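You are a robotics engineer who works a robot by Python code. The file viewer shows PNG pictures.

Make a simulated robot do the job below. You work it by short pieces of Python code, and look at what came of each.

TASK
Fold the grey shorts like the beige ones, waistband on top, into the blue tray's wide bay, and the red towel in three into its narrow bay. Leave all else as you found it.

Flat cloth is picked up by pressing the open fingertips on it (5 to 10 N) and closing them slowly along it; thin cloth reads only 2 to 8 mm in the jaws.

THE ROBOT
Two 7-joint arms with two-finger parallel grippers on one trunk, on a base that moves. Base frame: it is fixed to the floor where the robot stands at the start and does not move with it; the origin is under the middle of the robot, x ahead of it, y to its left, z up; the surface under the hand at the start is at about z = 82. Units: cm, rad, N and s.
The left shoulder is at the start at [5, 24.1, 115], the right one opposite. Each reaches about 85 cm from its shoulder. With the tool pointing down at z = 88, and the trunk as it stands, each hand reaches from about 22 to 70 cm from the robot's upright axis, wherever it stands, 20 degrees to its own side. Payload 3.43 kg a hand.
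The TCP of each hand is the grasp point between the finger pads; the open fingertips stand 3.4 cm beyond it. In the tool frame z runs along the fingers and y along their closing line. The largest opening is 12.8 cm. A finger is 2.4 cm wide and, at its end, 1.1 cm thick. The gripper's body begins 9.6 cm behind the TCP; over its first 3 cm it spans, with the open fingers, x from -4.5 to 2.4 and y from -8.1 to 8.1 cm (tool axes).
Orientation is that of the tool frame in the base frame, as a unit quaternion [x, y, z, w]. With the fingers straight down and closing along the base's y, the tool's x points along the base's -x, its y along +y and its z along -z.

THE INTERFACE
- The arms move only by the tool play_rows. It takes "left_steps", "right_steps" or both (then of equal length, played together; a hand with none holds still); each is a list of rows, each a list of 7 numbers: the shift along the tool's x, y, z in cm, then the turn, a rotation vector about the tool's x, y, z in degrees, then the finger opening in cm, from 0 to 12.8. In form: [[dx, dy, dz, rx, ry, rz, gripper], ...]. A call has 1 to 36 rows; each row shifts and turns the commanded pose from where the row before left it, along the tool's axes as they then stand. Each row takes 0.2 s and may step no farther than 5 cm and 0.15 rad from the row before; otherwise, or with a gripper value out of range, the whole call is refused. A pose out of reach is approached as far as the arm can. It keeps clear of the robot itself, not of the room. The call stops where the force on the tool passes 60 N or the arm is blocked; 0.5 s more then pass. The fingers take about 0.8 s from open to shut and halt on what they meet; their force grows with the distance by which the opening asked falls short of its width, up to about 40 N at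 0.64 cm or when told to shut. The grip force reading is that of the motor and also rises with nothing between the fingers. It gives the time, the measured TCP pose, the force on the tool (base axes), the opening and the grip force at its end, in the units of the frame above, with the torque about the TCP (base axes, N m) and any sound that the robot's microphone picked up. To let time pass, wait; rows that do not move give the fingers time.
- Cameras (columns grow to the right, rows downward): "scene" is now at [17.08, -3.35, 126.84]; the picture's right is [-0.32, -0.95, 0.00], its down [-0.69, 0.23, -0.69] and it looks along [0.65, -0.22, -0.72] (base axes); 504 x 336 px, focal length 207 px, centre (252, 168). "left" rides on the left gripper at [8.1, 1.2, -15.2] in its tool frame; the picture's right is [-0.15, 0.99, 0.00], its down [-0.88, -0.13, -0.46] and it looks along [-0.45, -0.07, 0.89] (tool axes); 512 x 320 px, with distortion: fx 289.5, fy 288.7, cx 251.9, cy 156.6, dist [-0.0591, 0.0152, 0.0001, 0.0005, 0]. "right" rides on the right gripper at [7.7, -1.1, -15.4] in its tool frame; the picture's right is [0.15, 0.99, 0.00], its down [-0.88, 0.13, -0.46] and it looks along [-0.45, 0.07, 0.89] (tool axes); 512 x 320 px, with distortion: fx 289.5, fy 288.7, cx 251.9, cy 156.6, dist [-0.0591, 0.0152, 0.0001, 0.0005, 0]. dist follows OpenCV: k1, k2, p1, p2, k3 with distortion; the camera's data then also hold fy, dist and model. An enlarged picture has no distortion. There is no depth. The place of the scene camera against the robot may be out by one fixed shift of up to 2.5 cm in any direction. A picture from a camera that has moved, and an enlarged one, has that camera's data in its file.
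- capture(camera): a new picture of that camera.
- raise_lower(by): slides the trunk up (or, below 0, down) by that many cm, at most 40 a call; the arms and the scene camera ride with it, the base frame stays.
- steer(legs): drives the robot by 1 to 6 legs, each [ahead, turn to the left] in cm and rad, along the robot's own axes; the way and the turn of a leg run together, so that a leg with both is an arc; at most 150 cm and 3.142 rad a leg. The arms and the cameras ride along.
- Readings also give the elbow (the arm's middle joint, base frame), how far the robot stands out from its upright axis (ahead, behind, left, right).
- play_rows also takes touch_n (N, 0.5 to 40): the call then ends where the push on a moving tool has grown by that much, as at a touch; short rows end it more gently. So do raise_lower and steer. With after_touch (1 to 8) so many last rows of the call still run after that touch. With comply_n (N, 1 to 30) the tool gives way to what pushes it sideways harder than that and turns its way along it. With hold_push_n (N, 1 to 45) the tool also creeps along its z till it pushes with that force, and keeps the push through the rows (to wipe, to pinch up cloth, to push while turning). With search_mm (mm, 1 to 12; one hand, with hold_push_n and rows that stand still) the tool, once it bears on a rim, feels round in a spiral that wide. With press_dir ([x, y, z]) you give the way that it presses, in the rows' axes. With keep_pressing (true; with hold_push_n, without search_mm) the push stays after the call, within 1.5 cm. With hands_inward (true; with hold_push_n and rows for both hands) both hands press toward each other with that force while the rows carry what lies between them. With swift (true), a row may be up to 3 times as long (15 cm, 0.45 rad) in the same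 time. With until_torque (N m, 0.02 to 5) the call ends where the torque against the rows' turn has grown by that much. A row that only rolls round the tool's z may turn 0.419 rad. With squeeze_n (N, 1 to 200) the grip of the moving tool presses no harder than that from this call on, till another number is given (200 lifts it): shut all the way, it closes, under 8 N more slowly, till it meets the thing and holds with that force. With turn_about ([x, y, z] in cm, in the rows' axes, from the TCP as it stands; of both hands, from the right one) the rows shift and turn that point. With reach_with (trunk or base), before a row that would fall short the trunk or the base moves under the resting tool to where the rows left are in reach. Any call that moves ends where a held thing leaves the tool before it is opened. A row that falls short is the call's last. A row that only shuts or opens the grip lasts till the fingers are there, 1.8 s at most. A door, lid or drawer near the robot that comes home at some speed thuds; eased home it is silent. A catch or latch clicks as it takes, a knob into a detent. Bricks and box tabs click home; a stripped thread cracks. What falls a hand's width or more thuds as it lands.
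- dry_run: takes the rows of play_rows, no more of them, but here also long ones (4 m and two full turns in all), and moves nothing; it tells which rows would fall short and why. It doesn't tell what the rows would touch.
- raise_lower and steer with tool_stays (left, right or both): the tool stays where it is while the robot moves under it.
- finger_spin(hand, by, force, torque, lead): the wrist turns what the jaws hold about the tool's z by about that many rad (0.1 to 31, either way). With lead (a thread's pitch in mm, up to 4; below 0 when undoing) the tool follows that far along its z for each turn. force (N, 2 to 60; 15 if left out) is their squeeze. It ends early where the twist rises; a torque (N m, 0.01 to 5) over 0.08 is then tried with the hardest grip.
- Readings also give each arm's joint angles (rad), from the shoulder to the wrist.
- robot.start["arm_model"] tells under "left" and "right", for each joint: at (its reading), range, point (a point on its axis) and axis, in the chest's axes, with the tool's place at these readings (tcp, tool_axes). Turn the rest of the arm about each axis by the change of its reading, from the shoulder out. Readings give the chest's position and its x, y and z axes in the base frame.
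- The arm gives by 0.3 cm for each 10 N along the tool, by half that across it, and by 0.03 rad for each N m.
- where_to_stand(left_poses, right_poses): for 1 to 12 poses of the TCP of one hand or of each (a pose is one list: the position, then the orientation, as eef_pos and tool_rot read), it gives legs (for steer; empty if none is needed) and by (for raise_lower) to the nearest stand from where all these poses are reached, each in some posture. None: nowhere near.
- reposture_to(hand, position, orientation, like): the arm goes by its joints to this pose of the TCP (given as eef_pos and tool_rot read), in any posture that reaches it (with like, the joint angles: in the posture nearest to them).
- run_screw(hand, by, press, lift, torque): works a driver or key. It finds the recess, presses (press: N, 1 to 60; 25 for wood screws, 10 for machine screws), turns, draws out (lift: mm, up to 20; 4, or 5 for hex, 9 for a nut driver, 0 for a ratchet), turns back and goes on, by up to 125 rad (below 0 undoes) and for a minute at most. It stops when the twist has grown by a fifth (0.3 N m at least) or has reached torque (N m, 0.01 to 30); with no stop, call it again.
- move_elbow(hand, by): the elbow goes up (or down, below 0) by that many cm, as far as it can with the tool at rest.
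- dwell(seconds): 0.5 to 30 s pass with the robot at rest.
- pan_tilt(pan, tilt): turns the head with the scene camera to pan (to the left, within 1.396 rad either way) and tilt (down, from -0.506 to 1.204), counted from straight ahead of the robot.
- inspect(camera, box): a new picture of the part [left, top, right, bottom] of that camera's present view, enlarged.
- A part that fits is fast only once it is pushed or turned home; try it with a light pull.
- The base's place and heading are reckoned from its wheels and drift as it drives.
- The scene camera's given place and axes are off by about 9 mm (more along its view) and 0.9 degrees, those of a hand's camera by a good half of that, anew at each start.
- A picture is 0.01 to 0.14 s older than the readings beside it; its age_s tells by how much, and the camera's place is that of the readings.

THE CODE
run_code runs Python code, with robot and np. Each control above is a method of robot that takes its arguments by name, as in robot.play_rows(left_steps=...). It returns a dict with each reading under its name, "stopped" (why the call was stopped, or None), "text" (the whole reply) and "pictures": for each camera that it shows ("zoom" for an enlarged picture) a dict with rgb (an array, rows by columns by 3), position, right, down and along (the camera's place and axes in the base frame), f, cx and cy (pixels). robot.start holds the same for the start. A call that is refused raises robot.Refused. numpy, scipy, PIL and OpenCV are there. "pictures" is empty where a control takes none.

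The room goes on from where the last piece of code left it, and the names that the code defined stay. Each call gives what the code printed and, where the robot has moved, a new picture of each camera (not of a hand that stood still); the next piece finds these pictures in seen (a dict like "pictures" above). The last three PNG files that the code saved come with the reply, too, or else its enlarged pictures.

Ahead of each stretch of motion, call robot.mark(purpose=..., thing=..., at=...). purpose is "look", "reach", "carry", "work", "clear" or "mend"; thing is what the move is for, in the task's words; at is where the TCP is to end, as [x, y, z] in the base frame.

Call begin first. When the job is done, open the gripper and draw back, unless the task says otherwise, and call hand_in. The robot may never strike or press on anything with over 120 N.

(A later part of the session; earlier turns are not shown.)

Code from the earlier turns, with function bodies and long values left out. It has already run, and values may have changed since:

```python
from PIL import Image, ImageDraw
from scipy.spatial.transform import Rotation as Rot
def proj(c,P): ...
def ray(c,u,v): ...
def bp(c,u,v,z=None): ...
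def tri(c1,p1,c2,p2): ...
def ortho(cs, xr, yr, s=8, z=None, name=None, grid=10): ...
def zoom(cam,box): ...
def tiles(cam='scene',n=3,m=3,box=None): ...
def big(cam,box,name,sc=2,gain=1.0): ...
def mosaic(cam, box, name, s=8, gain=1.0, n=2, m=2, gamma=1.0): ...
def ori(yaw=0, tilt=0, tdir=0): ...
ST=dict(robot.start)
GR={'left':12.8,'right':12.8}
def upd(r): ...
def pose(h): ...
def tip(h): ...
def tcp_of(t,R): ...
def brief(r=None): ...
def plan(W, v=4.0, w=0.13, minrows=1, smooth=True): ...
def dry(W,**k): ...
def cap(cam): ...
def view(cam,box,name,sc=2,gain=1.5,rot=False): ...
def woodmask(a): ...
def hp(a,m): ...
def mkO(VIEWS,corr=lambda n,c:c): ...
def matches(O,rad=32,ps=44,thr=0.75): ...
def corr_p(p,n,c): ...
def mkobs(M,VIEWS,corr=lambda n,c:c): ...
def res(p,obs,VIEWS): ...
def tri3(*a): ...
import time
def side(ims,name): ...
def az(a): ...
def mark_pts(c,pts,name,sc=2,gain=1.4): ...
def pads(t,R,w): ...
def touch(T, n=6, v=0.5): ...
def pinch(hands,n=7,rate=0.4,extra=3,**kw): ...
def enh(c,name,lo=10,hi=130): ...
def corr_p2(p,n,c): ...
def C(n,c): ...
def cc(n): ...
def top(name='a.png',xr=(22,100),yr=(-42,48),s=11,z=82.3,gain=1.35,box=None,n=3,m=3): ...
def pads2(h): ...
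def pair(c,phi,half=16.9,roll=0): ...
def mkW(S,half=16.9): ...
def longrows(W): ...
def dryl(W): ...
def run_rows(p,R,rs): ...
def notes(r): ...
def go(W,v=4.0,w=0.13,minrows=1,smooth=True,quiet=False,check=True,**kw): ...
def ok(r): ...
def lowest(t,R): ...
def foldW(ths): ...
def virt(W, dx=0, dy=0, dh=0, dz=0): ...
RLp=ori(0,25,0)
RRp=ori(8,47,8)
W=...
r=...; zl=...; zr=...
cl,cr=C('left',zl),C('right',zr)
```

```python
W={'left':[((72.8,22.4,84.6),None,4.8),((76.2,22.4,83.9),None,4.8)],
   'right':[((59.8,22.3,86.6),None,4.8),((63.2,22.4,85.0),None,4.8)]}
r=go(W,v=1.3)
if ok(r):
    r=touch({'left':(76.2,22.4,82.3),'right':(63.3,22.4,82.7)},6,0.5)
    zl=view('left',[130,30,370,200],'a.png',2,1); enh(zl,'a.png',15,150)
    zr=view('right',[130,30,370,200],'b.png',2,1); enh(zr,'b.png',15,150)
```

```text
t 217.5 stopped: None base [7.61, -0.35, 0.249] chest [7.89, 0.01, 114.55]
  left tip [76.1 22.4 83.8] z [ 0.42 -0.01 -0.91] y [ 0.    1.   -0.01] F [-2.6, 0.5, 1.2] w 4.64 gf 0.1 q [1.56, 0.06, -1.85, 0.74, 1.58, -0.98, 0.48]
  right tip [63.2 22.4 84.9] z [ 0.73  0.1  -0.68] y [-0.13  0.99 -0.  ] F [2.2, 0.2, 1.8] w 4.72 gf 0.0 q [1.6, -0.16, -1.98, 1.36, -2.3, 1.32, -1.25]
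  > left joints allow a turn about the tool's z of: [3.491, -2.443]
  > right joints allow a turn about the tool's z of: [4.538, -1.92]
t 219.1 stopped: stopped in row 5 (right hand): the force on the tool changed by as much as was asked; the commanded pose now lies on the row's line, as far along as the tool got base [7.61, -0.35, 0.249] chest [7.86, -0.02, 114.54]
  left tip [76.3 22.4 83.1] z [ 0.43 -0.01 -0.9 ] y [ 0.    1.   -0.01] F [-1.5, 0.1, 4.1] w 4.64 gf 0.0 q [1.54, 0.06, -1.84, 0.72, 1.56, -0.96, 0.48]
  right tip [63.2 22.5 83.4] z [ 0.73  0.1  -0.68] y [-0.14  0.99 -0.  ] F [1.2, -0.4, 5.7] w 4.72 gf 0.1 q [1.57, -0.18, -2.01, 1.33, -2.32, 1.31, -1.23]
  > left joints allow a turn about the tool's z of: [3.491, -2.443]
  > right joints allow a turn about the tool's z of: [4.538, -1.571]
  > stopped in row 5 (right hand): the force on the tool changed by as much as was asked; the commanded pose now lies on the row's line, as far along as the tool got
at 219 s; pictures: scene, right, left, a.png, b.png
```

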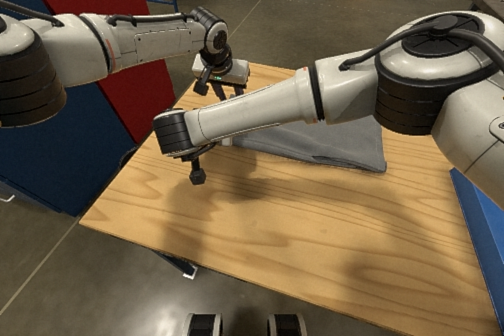

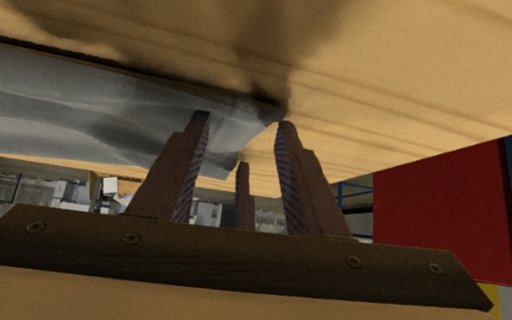

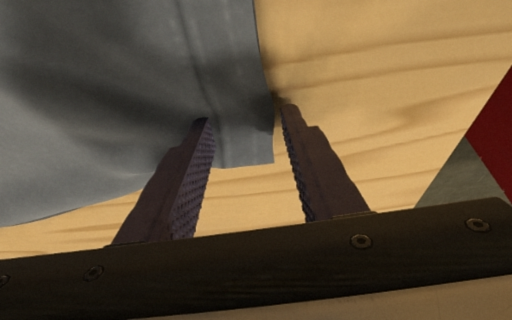

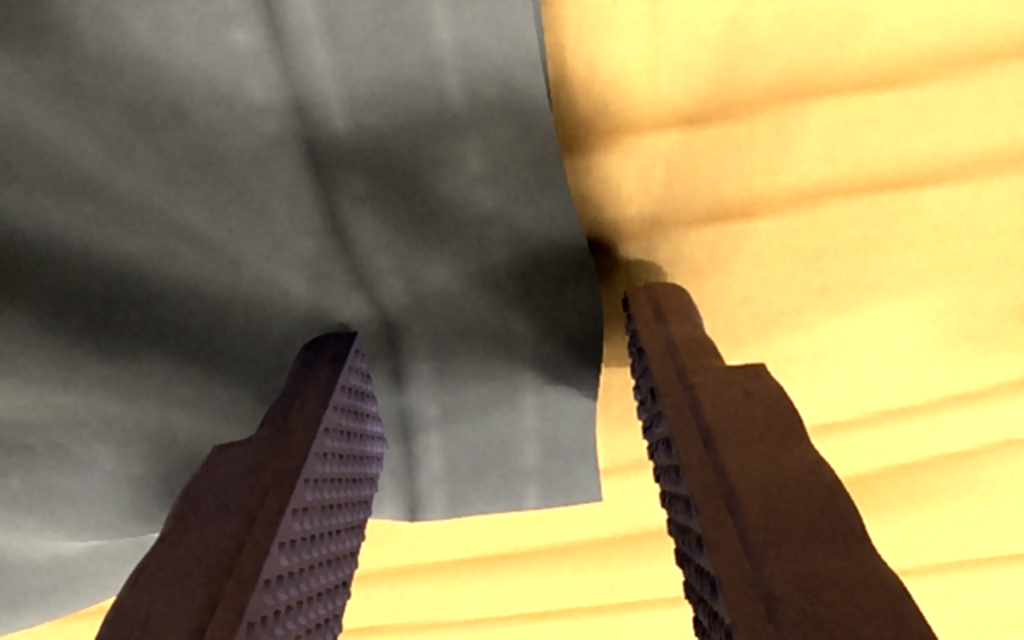

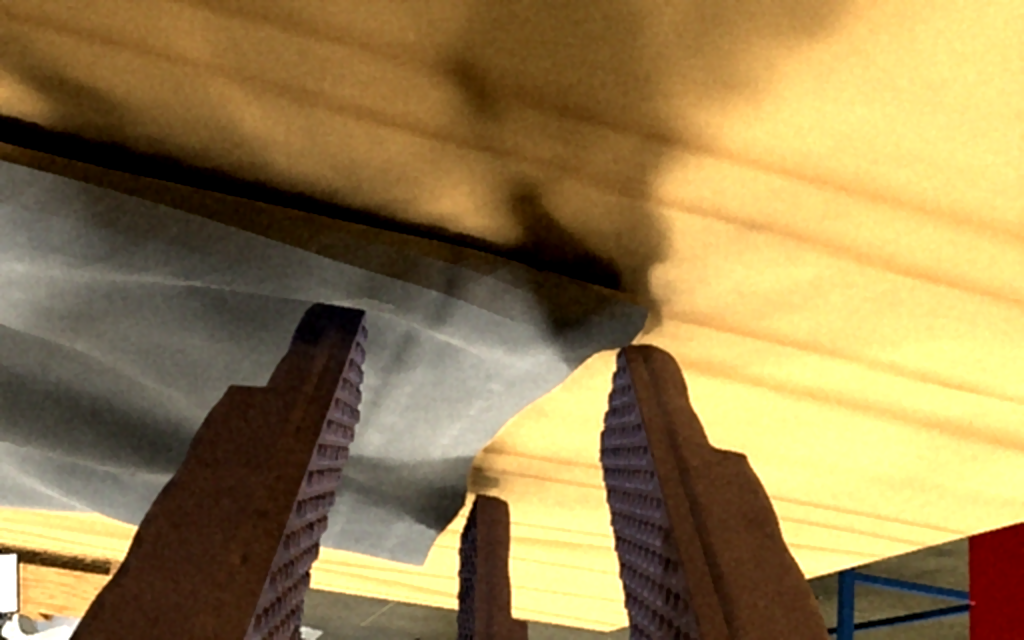

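```python
def pinch(hands,n=7,rate=0.5,extra=3,**kw):
    if isinstance(hands,str): hands=[hands]
    N=int(np.ceil(max(GR[h] for h in hands)/rate))
    rows={h+'_steps':[[0,0,0,0,0,0,float(GR[h])]]*2+[[0,0,0,0,0,0,float(g)] for g in np.linspace(GR[h],0,N+1)[1:]]+[[0,0,0,0,0,0,0]]*extra for h in hands}
    pd=np.mean([pose(h)[1].inv().apply([0,0,-1]) for h in hands],0); pd/=np.linalg.norm(pd)
    if abs(pd[2])<0.995: kw['press_dir']=[float(x) for x in pd]
    r=upd(robot.play_rows(**rows,hold_push_n=n,**kw))
    for h in hands: GR[h]=0.0
    brief(r); return r
print(GR)
r=pinch(['left','right'],8,0.4)
zl=view('left',[150,50,350,180],'a.png',2,1); enh(zl,'a.png',15,150)
zr=view('right',[150,50,350,180],'b.png',2,1); enh(zr,'b.png',10,120)
```

```text
{'left': 4.8, 'right': 4.8}
t 222.9 stopped: stopped in row 9 (left hand): the held thing left the tool; the commanded pose is now the measured one base [7.61, -0.35, 0.249] chest [7.85, -0.02, 114.53]
  left tip [76.2 22.3 83.1] z [ 0.43 -0.   -0.9 ] y [ 0.  1. -0.] F [-2.3, -0.6, 3.9] w 1.84 gf 1.8 q [1.54, 0.06, -1.84, 0.74, 1.55, -0.96, 0.49]
  right tip [63.5 22.3 83.4] z [ 0.73  0.1  -0.67] y [-0.14  0.99 -0.01] F [0.8, -1.2, 4.3] w 1.84 gf 1.1 q [1.57, -0.18, -2.01, 1.33, -2.33, 1.31, -1.23]
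  > left joints allow a turn about the tool's z of: [3.491, -2.443]
  > right joints allow a turn about the tool's z of: [4.538, -1.571]
  > stopped in row 9 (left hand): the held thing left the tool; the commanded pose is now the measured one
at 223 s; pictures: scene, right, left, a.png, b.png
```

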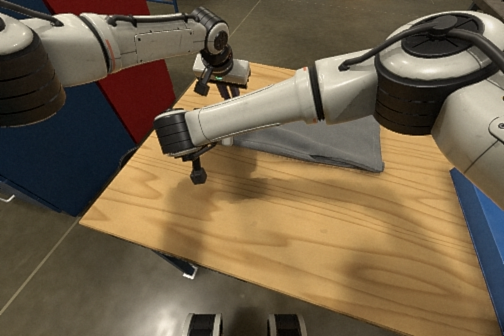

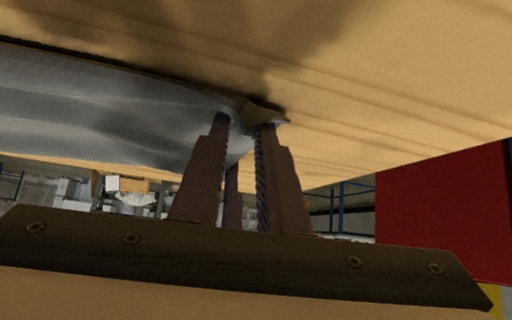

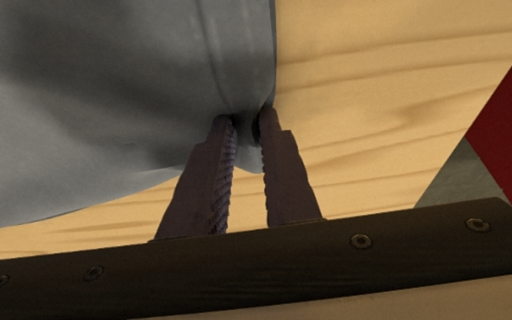

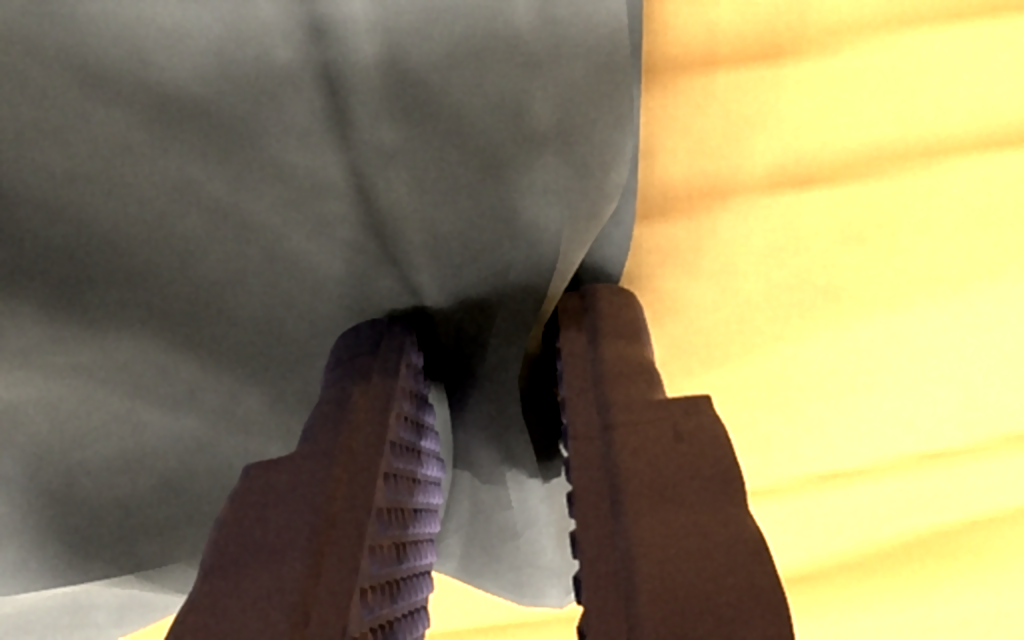

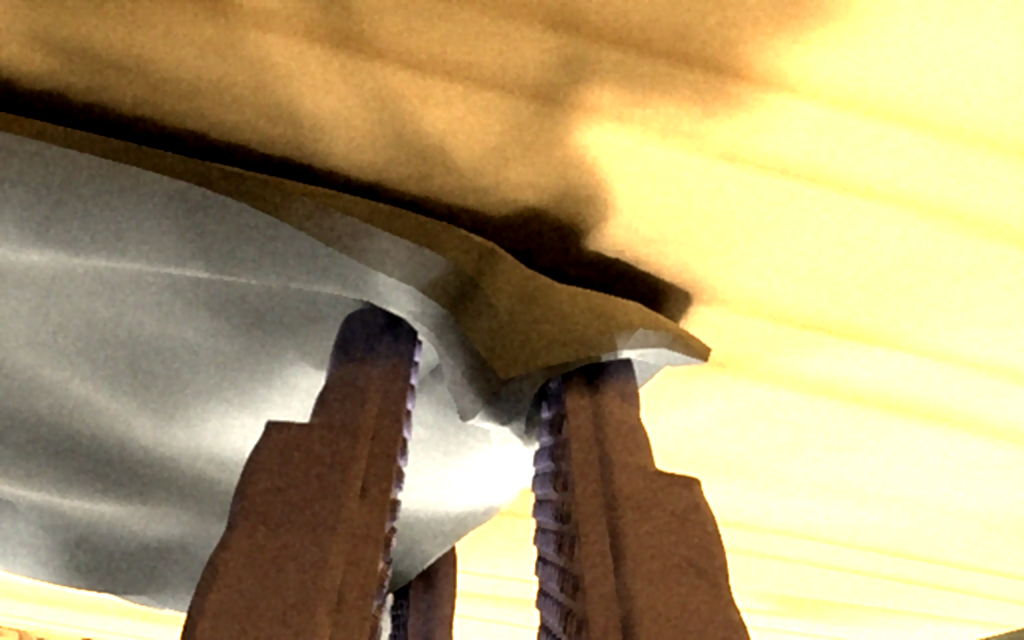

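```python
GR['left']=GR['right']=1.8
r=pinch(['left','right'],8,0.4,extra=4)
zl=view('left',[150,50,350,180],'a.png',2,1); enh(zl,'a.png',15,150)
zr=view('right',[150,50,350,180],'b.png',2,1); enh(zr,'b.png',10,120)
```

```text
t 230.1 stopped: stopped in row 5 (right hand): the held thing left the tool; the commanded pose is now the measured one base [7.61, -0.35, 0.249] chest [7.86, -0.01, 114.54]
  left tip [76.3 22.3 83.2] z [ 0.43 -0.   -0.9 ] y [ 0.  1. -0.] F [-2.1, -0.5, 2.5] w 0.8 gf 1.5 q [1.54, 0.06, -1.83, 0.74, 1.54, -0.97, 0.49]
  right tip [63.7 22.4 83.5] z [ 0.74  0.1  -0.67] y [-0.13  0.99 -0.  ] F [1.9, -0.1, 5.2] w 0.64 gf 5.0 q [1.57, -0.18, -2.02, 1.32, -2.33, 1.31, -1.23]
  > left joints allow a turn about the tool's z of: [3.491, -2.443]
  > right joints allow a turn about the tool's z of: [4.538, -1.571]
  > stopped in row 5 (right hand): the held thing left the tool; the commanded pose is now the measured one
at 230 s; pictures: scene, right, left, a.png, b.png
```

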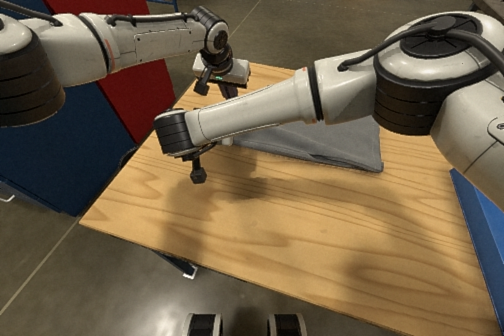

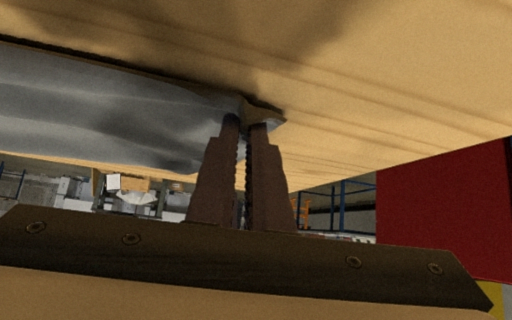

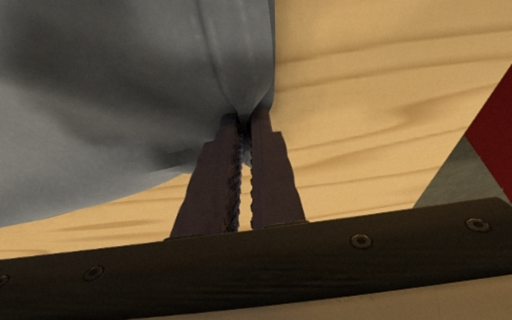

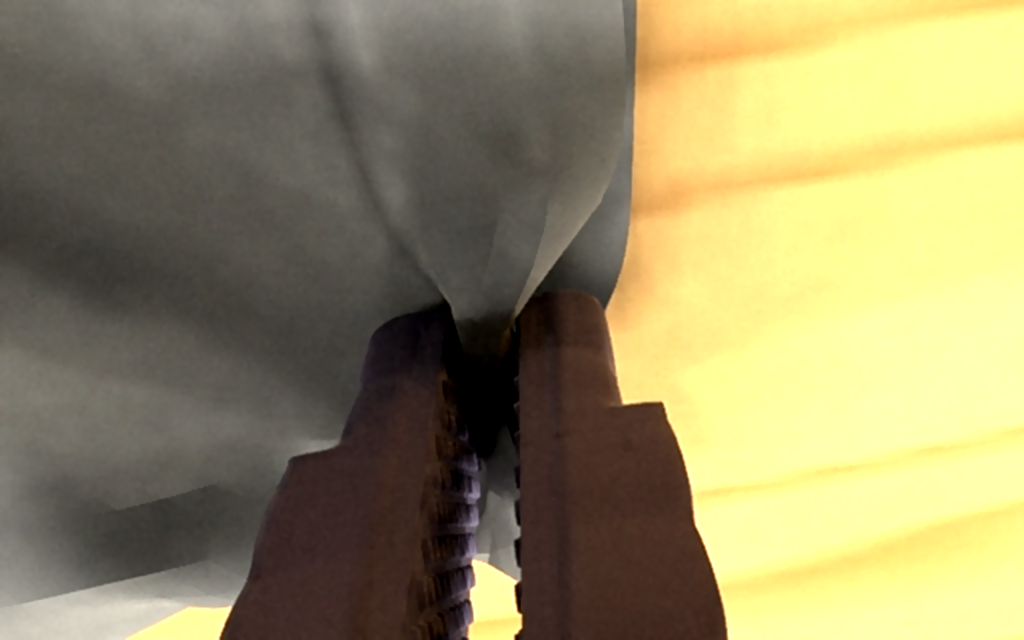

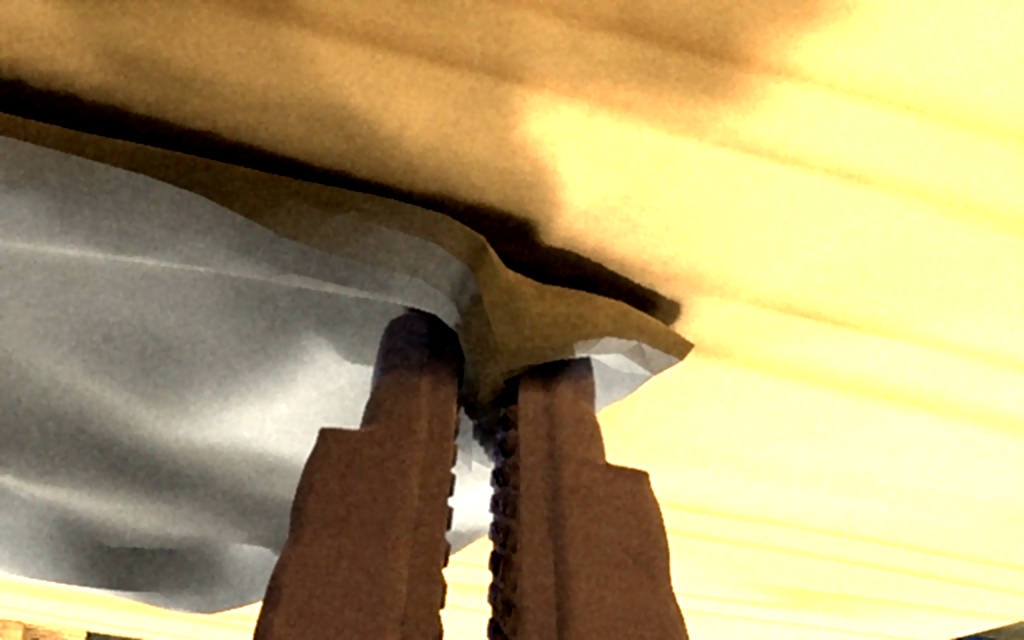

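```python
r=upd(robot.play_rows(left_steps=[[0,0,0,0,0,0,0]]*4,right_steps=[[0,0,0,0,0,0,0]]*4)); brief(r)
GR['left']=GR['right']=0.0
if not r['stopped']:
    robot.mark(purpose='carry',thing='grey shorts',at=[74,20,91])
    r=go({'left':[(tip('left')+[0,-1.0,5],None)],'right':[(tip('right')+[0,-1.0,5],None)]},v=1.2)
zl=view('left',[130,0,370,180],'a.png',2,1); enh(zl,'a.png',15,150)
zr=view('right',[130,0,370,180],'b.png',2,1); enh(zr,'b.png',10,120)
```

```text
t 231.4 stopped: None base [7.61, -0.35, 0.249] chest [7.85, -0.02, 114.55]
  left tip [76.3 22.2 83.2] z [ 0.43 -0.   -0.9 ] y [ 0.  1. -0.] F [-2.9, -0.8, 4.3] w 0.48 gf 33.4 q [1.54, 0.06, -1.83, 0.74, 1.54, -0.97, 0.49]
  right tip [63.7 22.4 83.5] z [ 0.74  0.09 -0.67] y [-0.13  0.99 -0.01] F [0.7, -0.7, 5.5] w 0.36 gf 40.2 q [1.57, -0.18, -2.02, 1.32, -2.33, 1.31, -1.23]
  > left joints allow a turn about the tool's z of: [3.491, -2.443]
  > right joints allow a turn about the tool's z of: [4.538, -1.571]
t 232.9 stopped: None base [7.6, -0.35, 0.249] chest [7.93, 0.01, 114.55]
  left tip [76.3 21.3 88.1] z [ 0.43 -0.   -0.9 ] y [ 0.  1. -0.] F [-1.2, -0.1, 0.0] w 0.44 gf 33.0 q [1.62, 0.07, -1.79, 0.78, 1.55, -1.06, 0.51]
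  right tip [63.7 21.4 88.3] z [ 0.74  0.09 -0.67] y [-0.13  0.99 -0.01] F [1.8, -1.9, 1.6] w 0.36 gf 39.0 q [1.68, -0.12, -1.95, 1.43, -2.26, 1.36, -1.26]
  > left joints allow a turn about the tool's z of: [3.491, -2.443]
  > right joints allow a turn about the tool's z of: [4.712, -1.92]
at 233 s; pictures: scene, right, left, a.png, b.png
```

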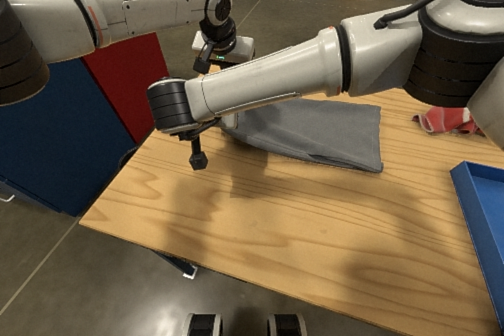

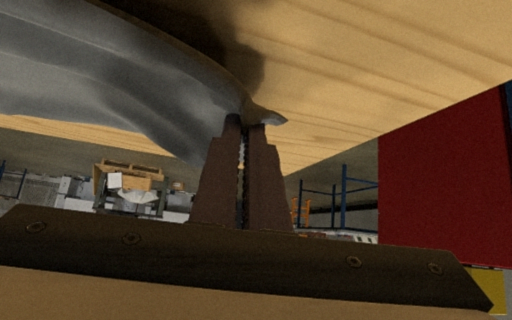

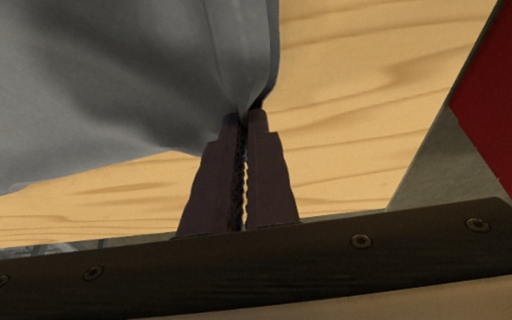

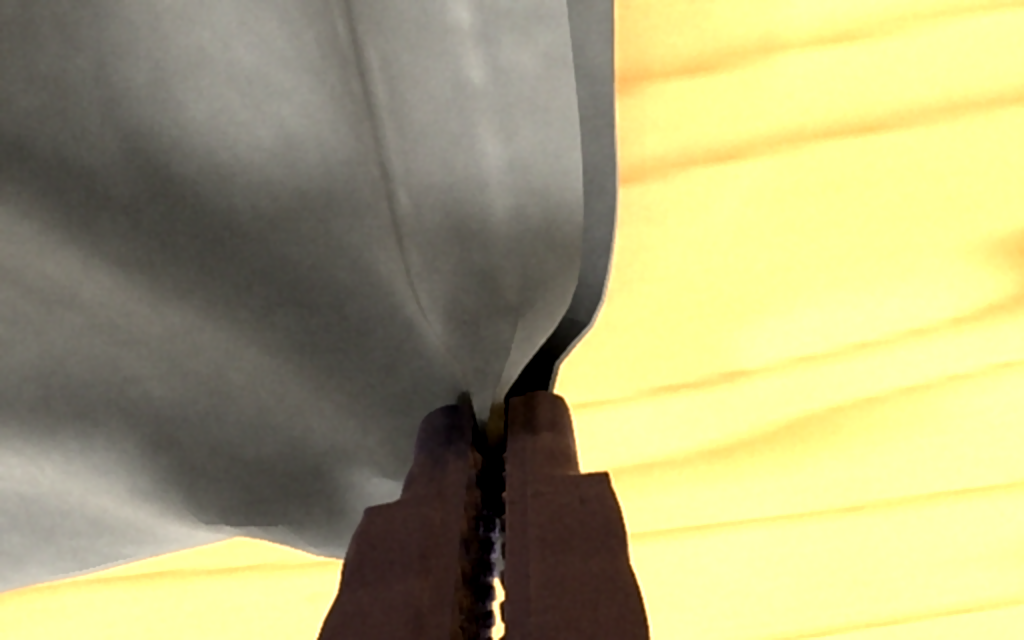

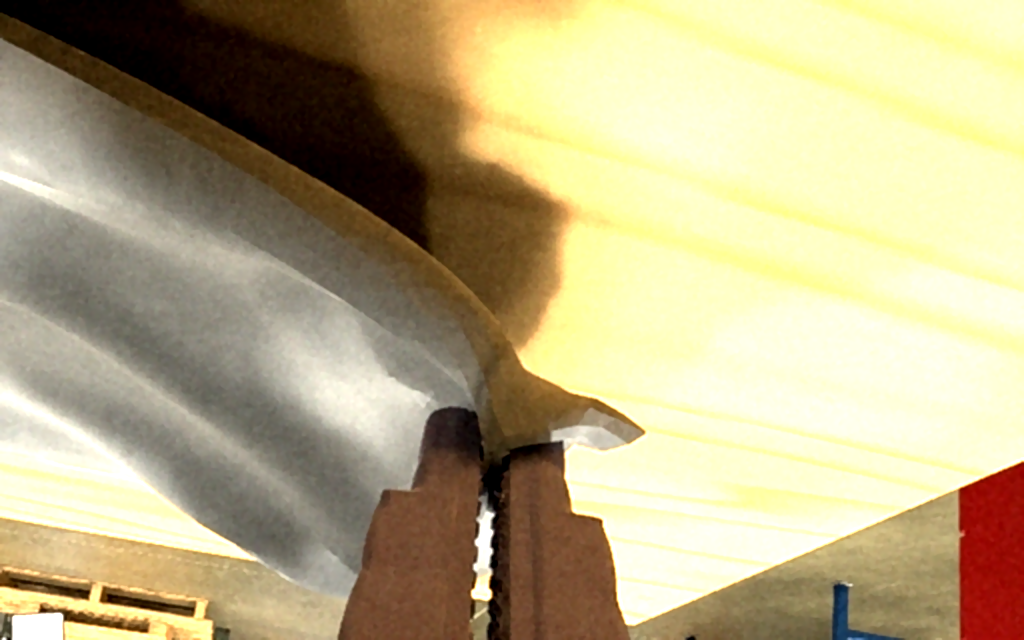

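```python
def hd(): Ch=np.array(ST['chest axes']); return np.degrees(np.arctan2(Ch[0][1],Ch[0][0]))
H=hd(); print(H)
def two(p,phi,d=12.5,dz=0): p=np.array(p,float); return p+d*az(phi)+[0,0,dz],p
S=[((63,15,100),2,ori(2,25,-25),ori(8,45,20)),((60,8,115),6,ori(6,30,-45),ori(10,42,45)),((54,5,126),11,ori(11,36,-58),ori(12,40,68)),((49,5,131),H,ori(H,38,H-78),ori(H,38,H+68))]
def mk2(S,d=12.5):
    W={'left':[],'right':[]}
    for p,phi,Rl,Rr in S:
        a,b=two(p,phi,d); W['left'].append((a,Rl)); W['right'].append((b,Rr))
    return W
d=dry(mk2(S),v=2.5)
if 'every row' in d['text']:
    robot.mark(purpose='carry',thing='grey shorts',at=[48,3,134])
    r=go(mk2(S[:1]),v=2.2)
    zl=view('left',[60,0,450,240],'a.png',2,1); enh(zl,'a.png',15,150)
    zr=view('right',[60,0,450,240],'b.png',2,1); enh(zr,'b.png',10,120)
    zs=view('scene',[150,20,400,200],'c.png',2,1); enh(zs,'c.png',15,150)
```

```text
14.323901161566504
21 rows: left hand would fall short: row 14 (row 14: the arm is stretched; short by 1.2 cm and 0.017 rad; another posture of the arm reaches the last pose; with reach_with the robot looks for a place from which the rows are in reach)
at 233 s; pictures: scene
```

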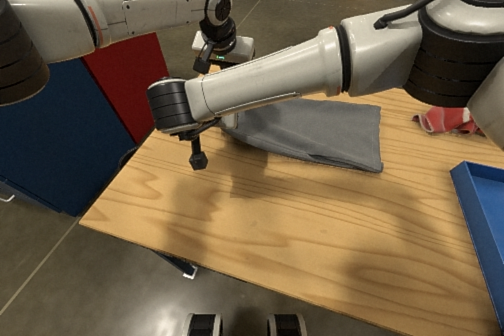

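```python
S=[((62,15,100),2,ori(2,28,-25),ori(8,45,20)),((57,8,114),6,ori(6,36,-45),ori(10,42,45)),((51.5,5,123),11,ori(11,42,-55),ori(12,40,68)),((48,5,128),H,ori(H,44,H-75),ori(H,38,H+68))]
d=dry(mk2(S),v=2.5)
if 'every row' in d['text']:
    robot.mark(purpose='carry',thing='grey shorts',at=[48,3,131])
    r=go(mk2(S[:1]),v=2.2)
    zl=view('left',[60,0,450,240],'a.png',2,1); enh(zl,'a.png',15,150)
    zr=view('right',[60,0,450,240],'b.png',2,1); enh(zr,'b.png',10,120)
    zs=view('scene',[150,20,400,200],'c.png',2,1); enh(zs,'c.png',15,150)
```

```text
19 rows: every row is in reach
t 234.7 stopped: None base [7.6, -0.35, 0.249] chest [7.92, 0.01, 114.6]
  left tip [ 74.5  15.4 100. ] z [ 0.43 -0.2  -0.88] y [ 0.02  0.98 -0.21] F [-0.9, -1.3, -0.4] w 0.44 gf 33.0 q [1.77, 0.12, -1.62, 0.88, 1.7, -1.18, 0.55]
  right tip [ 62.  15. 100.] z [ 0.67  0.25 -0.7 ] y [-0.2   0.97  0.15] F [1.6, -0.2, 0.4] w 0.36 gf 39.9 q [1.9, 0.27, -1.76, 1.85, -2.1, 1.34, -1.33]
  > left joints allow a turn about the tool's z of: [3.491, -2.443]
  > right joints allow a turn about the tool's z of: [5.061, -1.92]
at 235 s; pictures: scene, right, left, a.png, b.png, c.png
```

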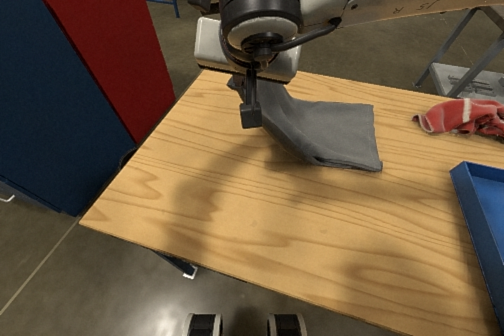

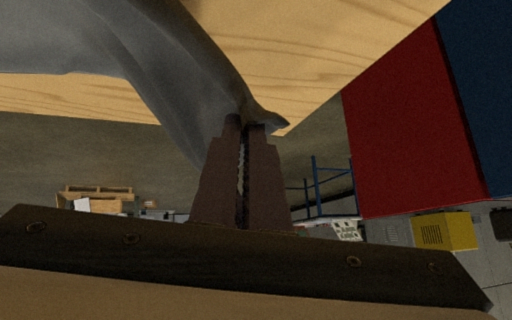

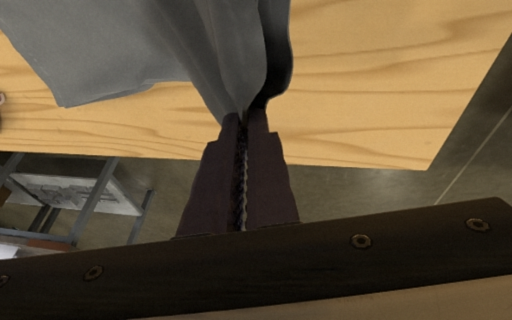

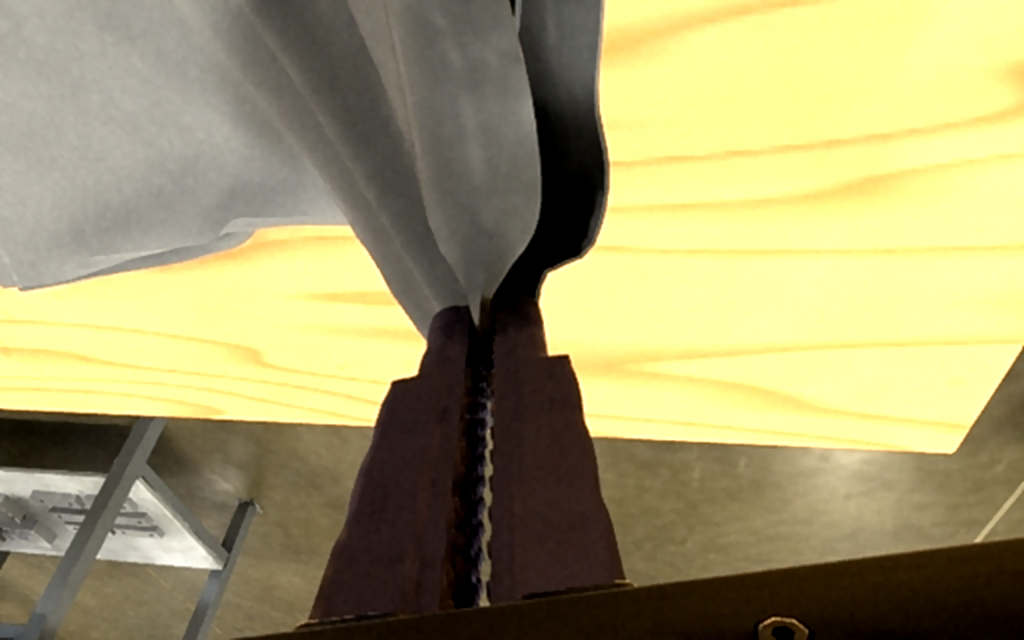

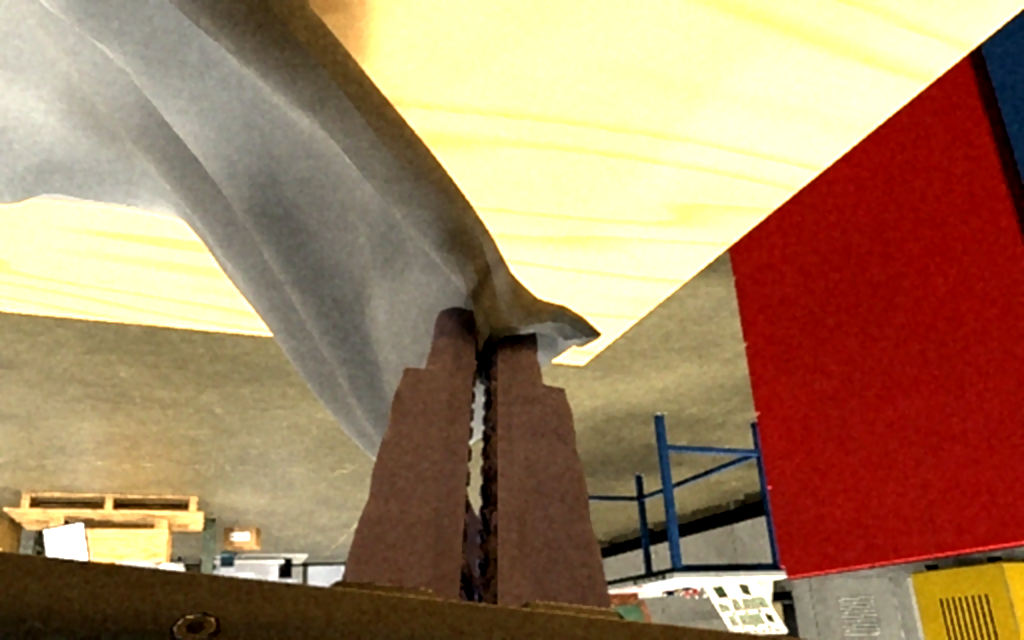

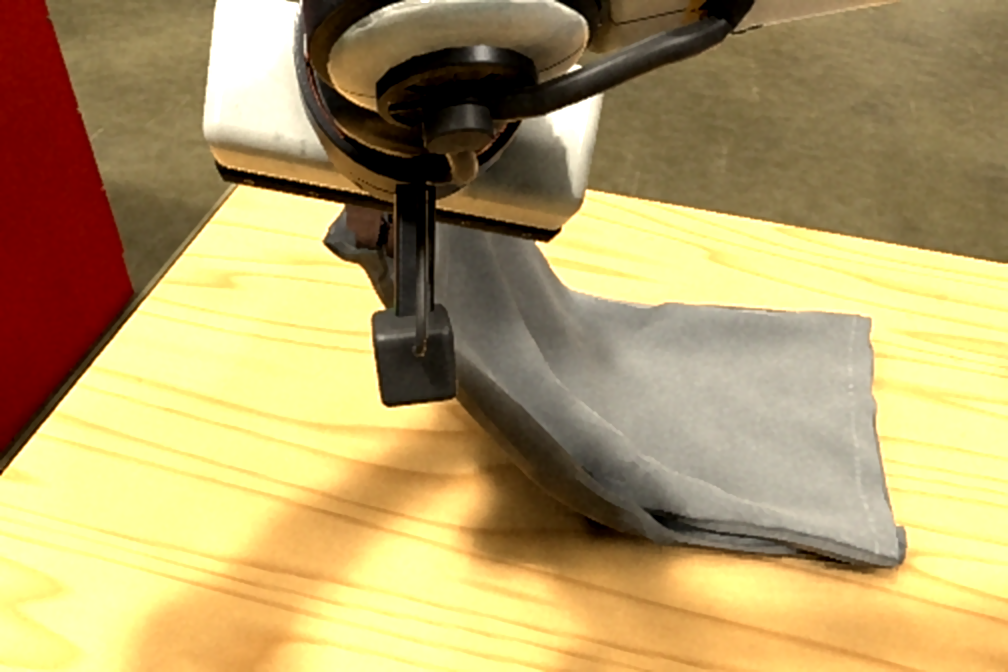

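```python
r=go(mk2(S[1:]),v=2.0)
if ok(r):
    r=upd(robot.raise_lower(by=7.5)); brief(r)
    zs=view('scene',[130,0,380,300],'c.png',2.5,1); enh(zs,'c.png',15,150)
    zl=view('left',[60,0,450,240],'a.png',2,1); enh(zl,'a.png',15,150)
    zr=view('right',[60,0,450,240],'b.png',2,1); enh(zr,'b.png',10,120)
```

```text
t 238.9 stopped: None base [7.61, -0.35, 0.249] chest [7.94, -0.01, 114.55]
  left tip [ 60.3   8.1 127.9] z [ 0.34 -0.61 -0.72] y [-0.12  0.73 -0.67] F [-0.5, -1.5, 0.2] w 0.44 gf 32.1 q [2.09, 0.28, -1.3, 1.02, 2.13, -1.45, 0.97]
  right tip [ 48.2   5.  128. ] z [ 0.08  0.61 -0.79] y [-0.27  0.77  0.57] F [0.0, -0.1, -0.1] w 0.36 gf 40.3 q [2.17, 0.66, -1.18, 1.6, -0.98, 1.58, -1.89]
  > left joints allow a turn about the tool's z of: [4.014, -2.269]
  > right joints allow a turn about the tool's z of: [5.411, -1.222]
t 240.7 stopped: None base [7.61, -0.35, 0.249] chest [7.96, 0.0, 122.06]
  left tip [ 60.3   8.2 135.3] z [ 0.34 -0.6  -0.72] y [-0.12  0.73 -0.67] F [-0.6, -0.8, -0.2] w 0.44 gf 33.0 q [2.1, 0.29, -1.31, 1.03, 2.14, -1.44, 0.96]
  right tip [ 48.2   5.  135.4] z [ 0.08  0.61 -0.79] y [-0.27  0.77  0.57] F [-0.7, -1.7, 0.4] w 0.36 gf 39.7 q [2.18, 0.66, -1.19, 1.6, -0.98, 1.57, -1.9]
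at 242 s; pictures: scene, right, left, c.png, a.png, b.png
```

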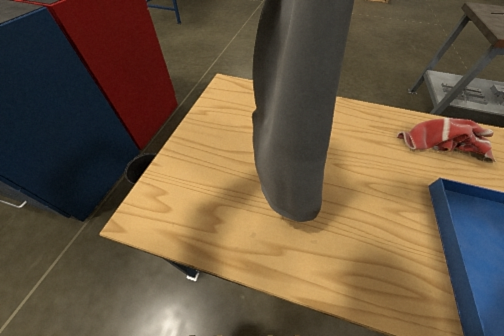

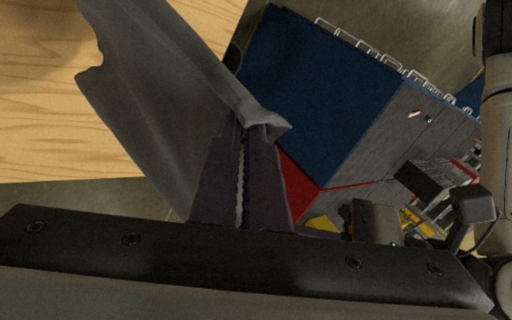

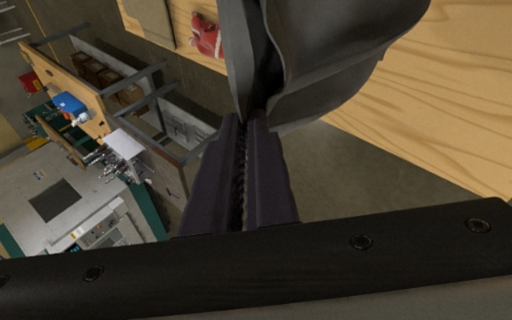

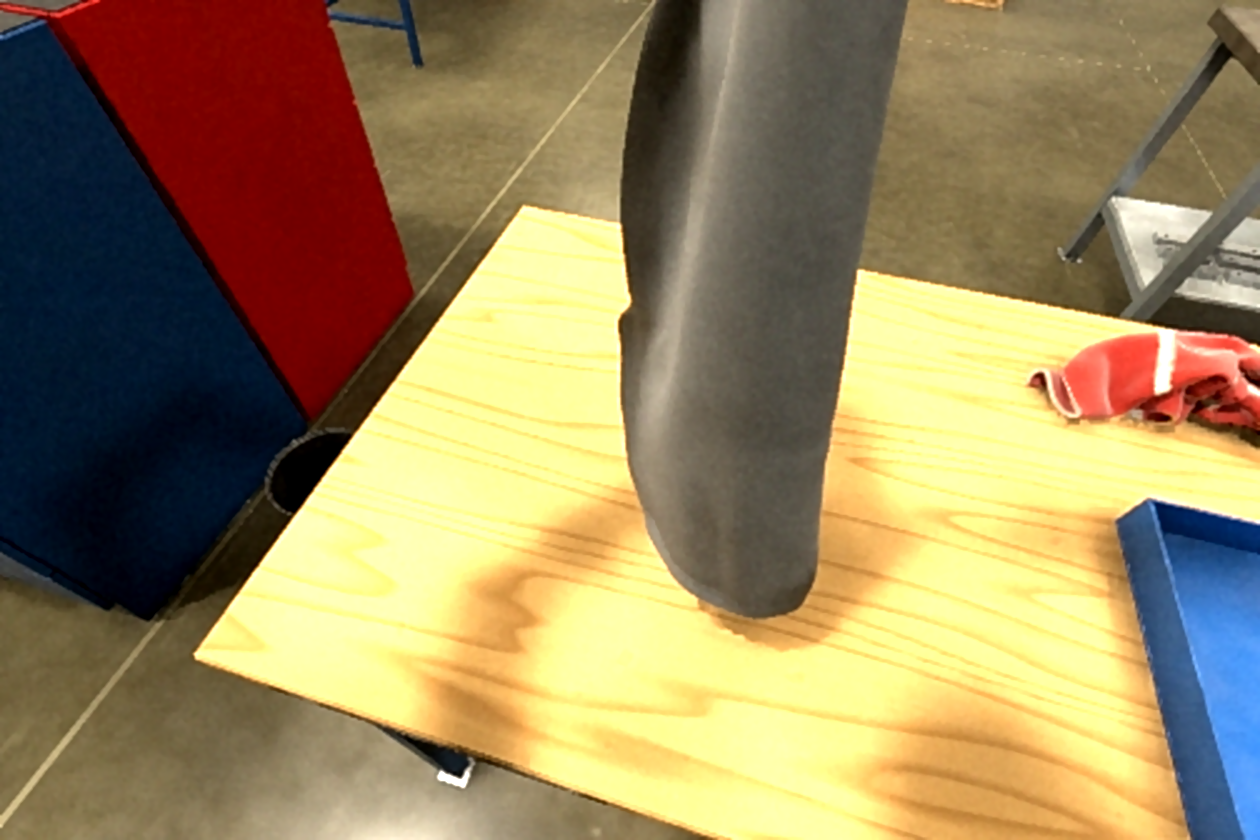

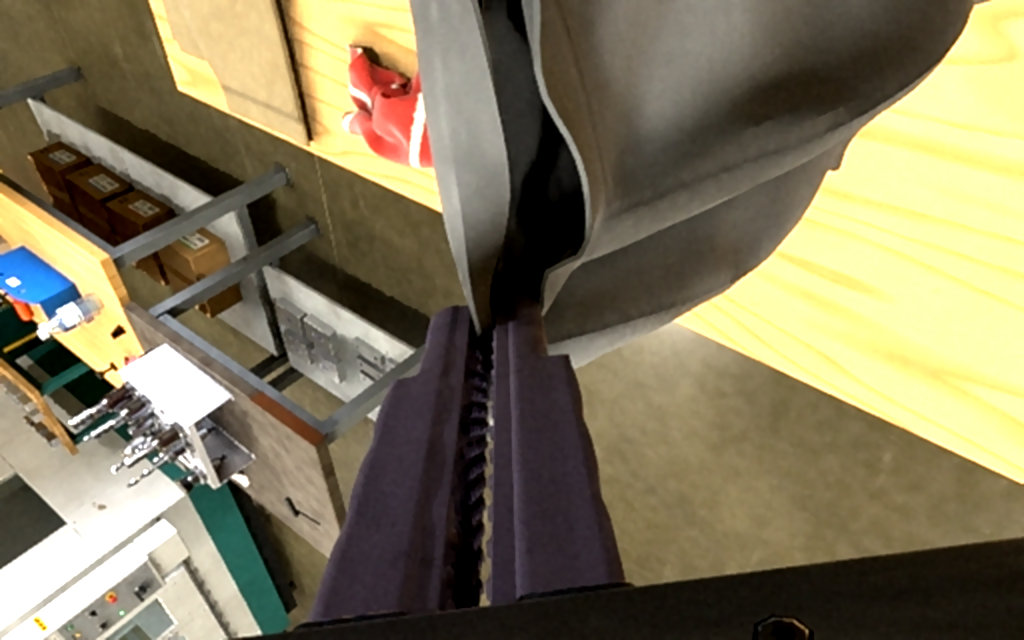

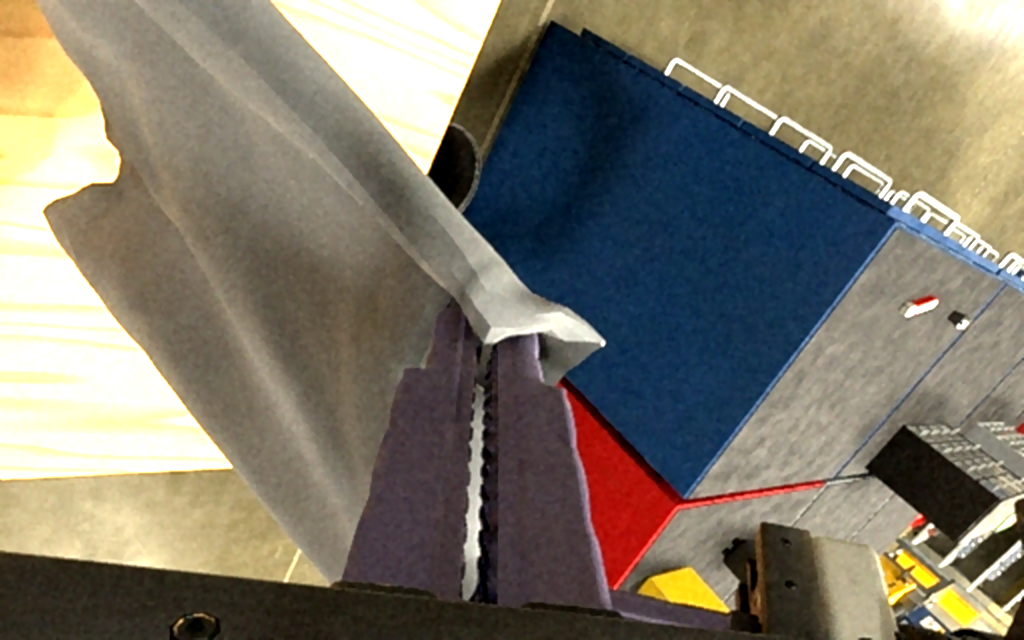

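```python
robot.mark(purpose='carry',thing='grey shorts to the wide bay',at=[42,-58,138])
r=upd(robot.steer(legs=[[-12,-0.35],[0,-1.37],[52,0],[0,1.435]])); brief(r)
ts=top(xr=(20,100),yr=(-110,-20),s=11,z=82.4)
```

```text
t 253.5 stopped: None base [1.53, -53.12, -0.07] chest [1.8, -53.47, 122.05]
  left tip [ 54.1 -62.1 135.5] z [ 0.13 -0.68 -0.72] y [ 0.12  0.73 -0.67] F [-1.2, -0.1, 0.3] w 0.44 gf 32.1 q [2.1, 0.28, -1.31, 1.02, 2.13, -1.45, 0.96]
  right tip [ 41.5 -61.2 135.5] z [ 0.26  0.56 -0.79] y [-0.01  0.82  0.57] F [0.2, -1.1, 0.1] w 0.36 gf 39.8 q [2.18, 0.66, -1.19, 1.6, -0.98, 1.58, -1.89]
at 257 s; pictures: scene, right, left, a.png
```

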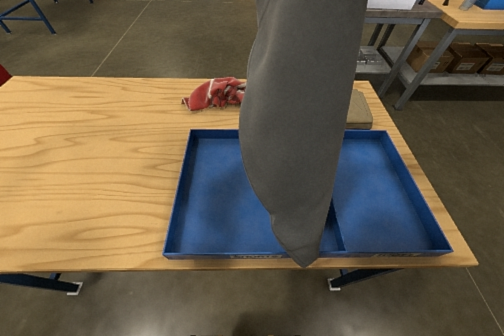

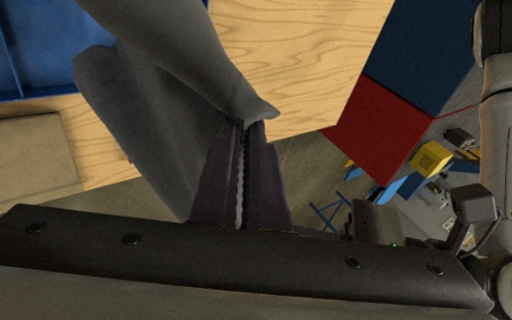

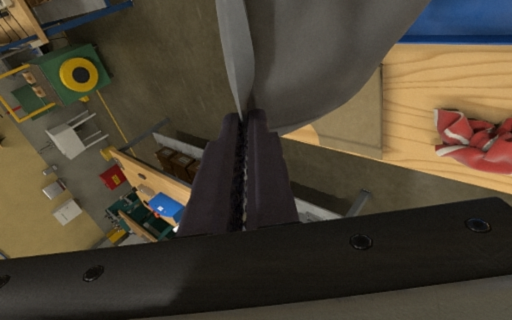

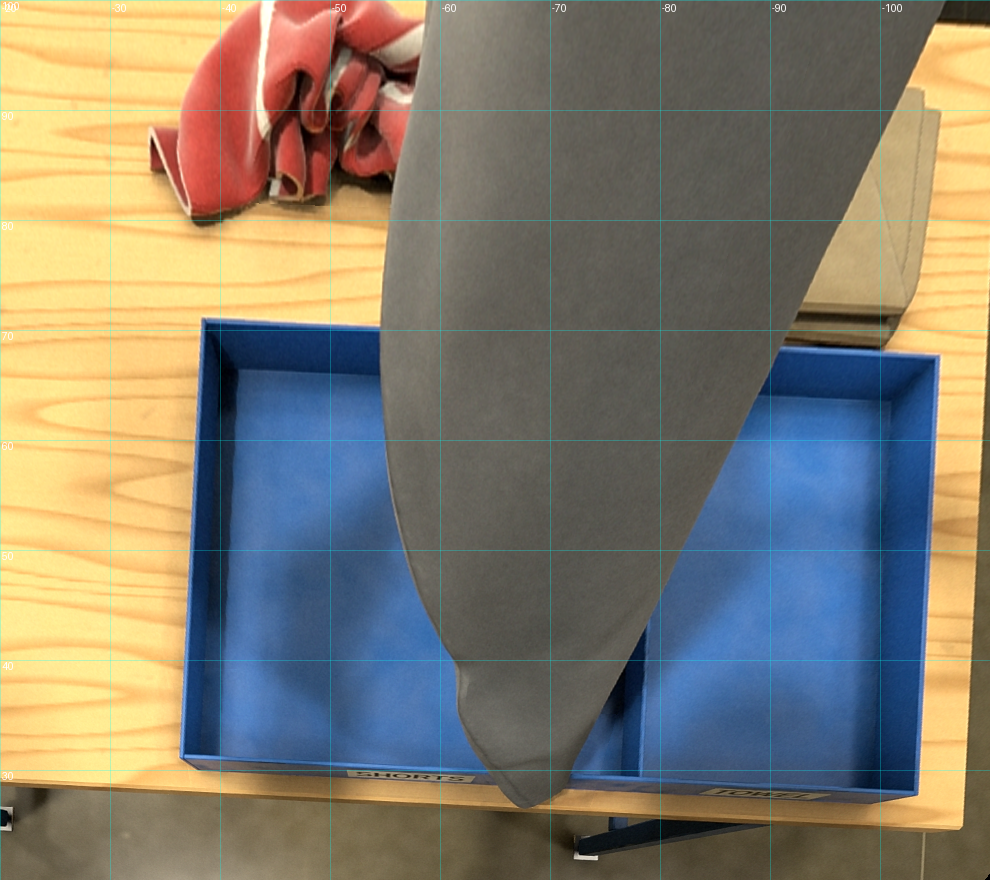

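```python
r=upd(robot.dwell(seconds=6))
ims=[]
for i in range(4):
    c=cap('scene'); ims.append(Image.fromarray(np.clip(c['rgb'][:,150:400]*1.5,0,255).astype(np.uint8))); time.sleep(0.15)
side([i.resize((400,538)) for i in ims],'a.png')
zl=view('left',[60,0,512,240],'b.png',2,1); enh(zl,'b.png',15,150)
zr=view('right',[0,0,400,240],'c.png',2,1); enh(zr,'c.png',10,120)
```

```text
at 263 s; pictures: scene, a.png, b.png, c.png
```

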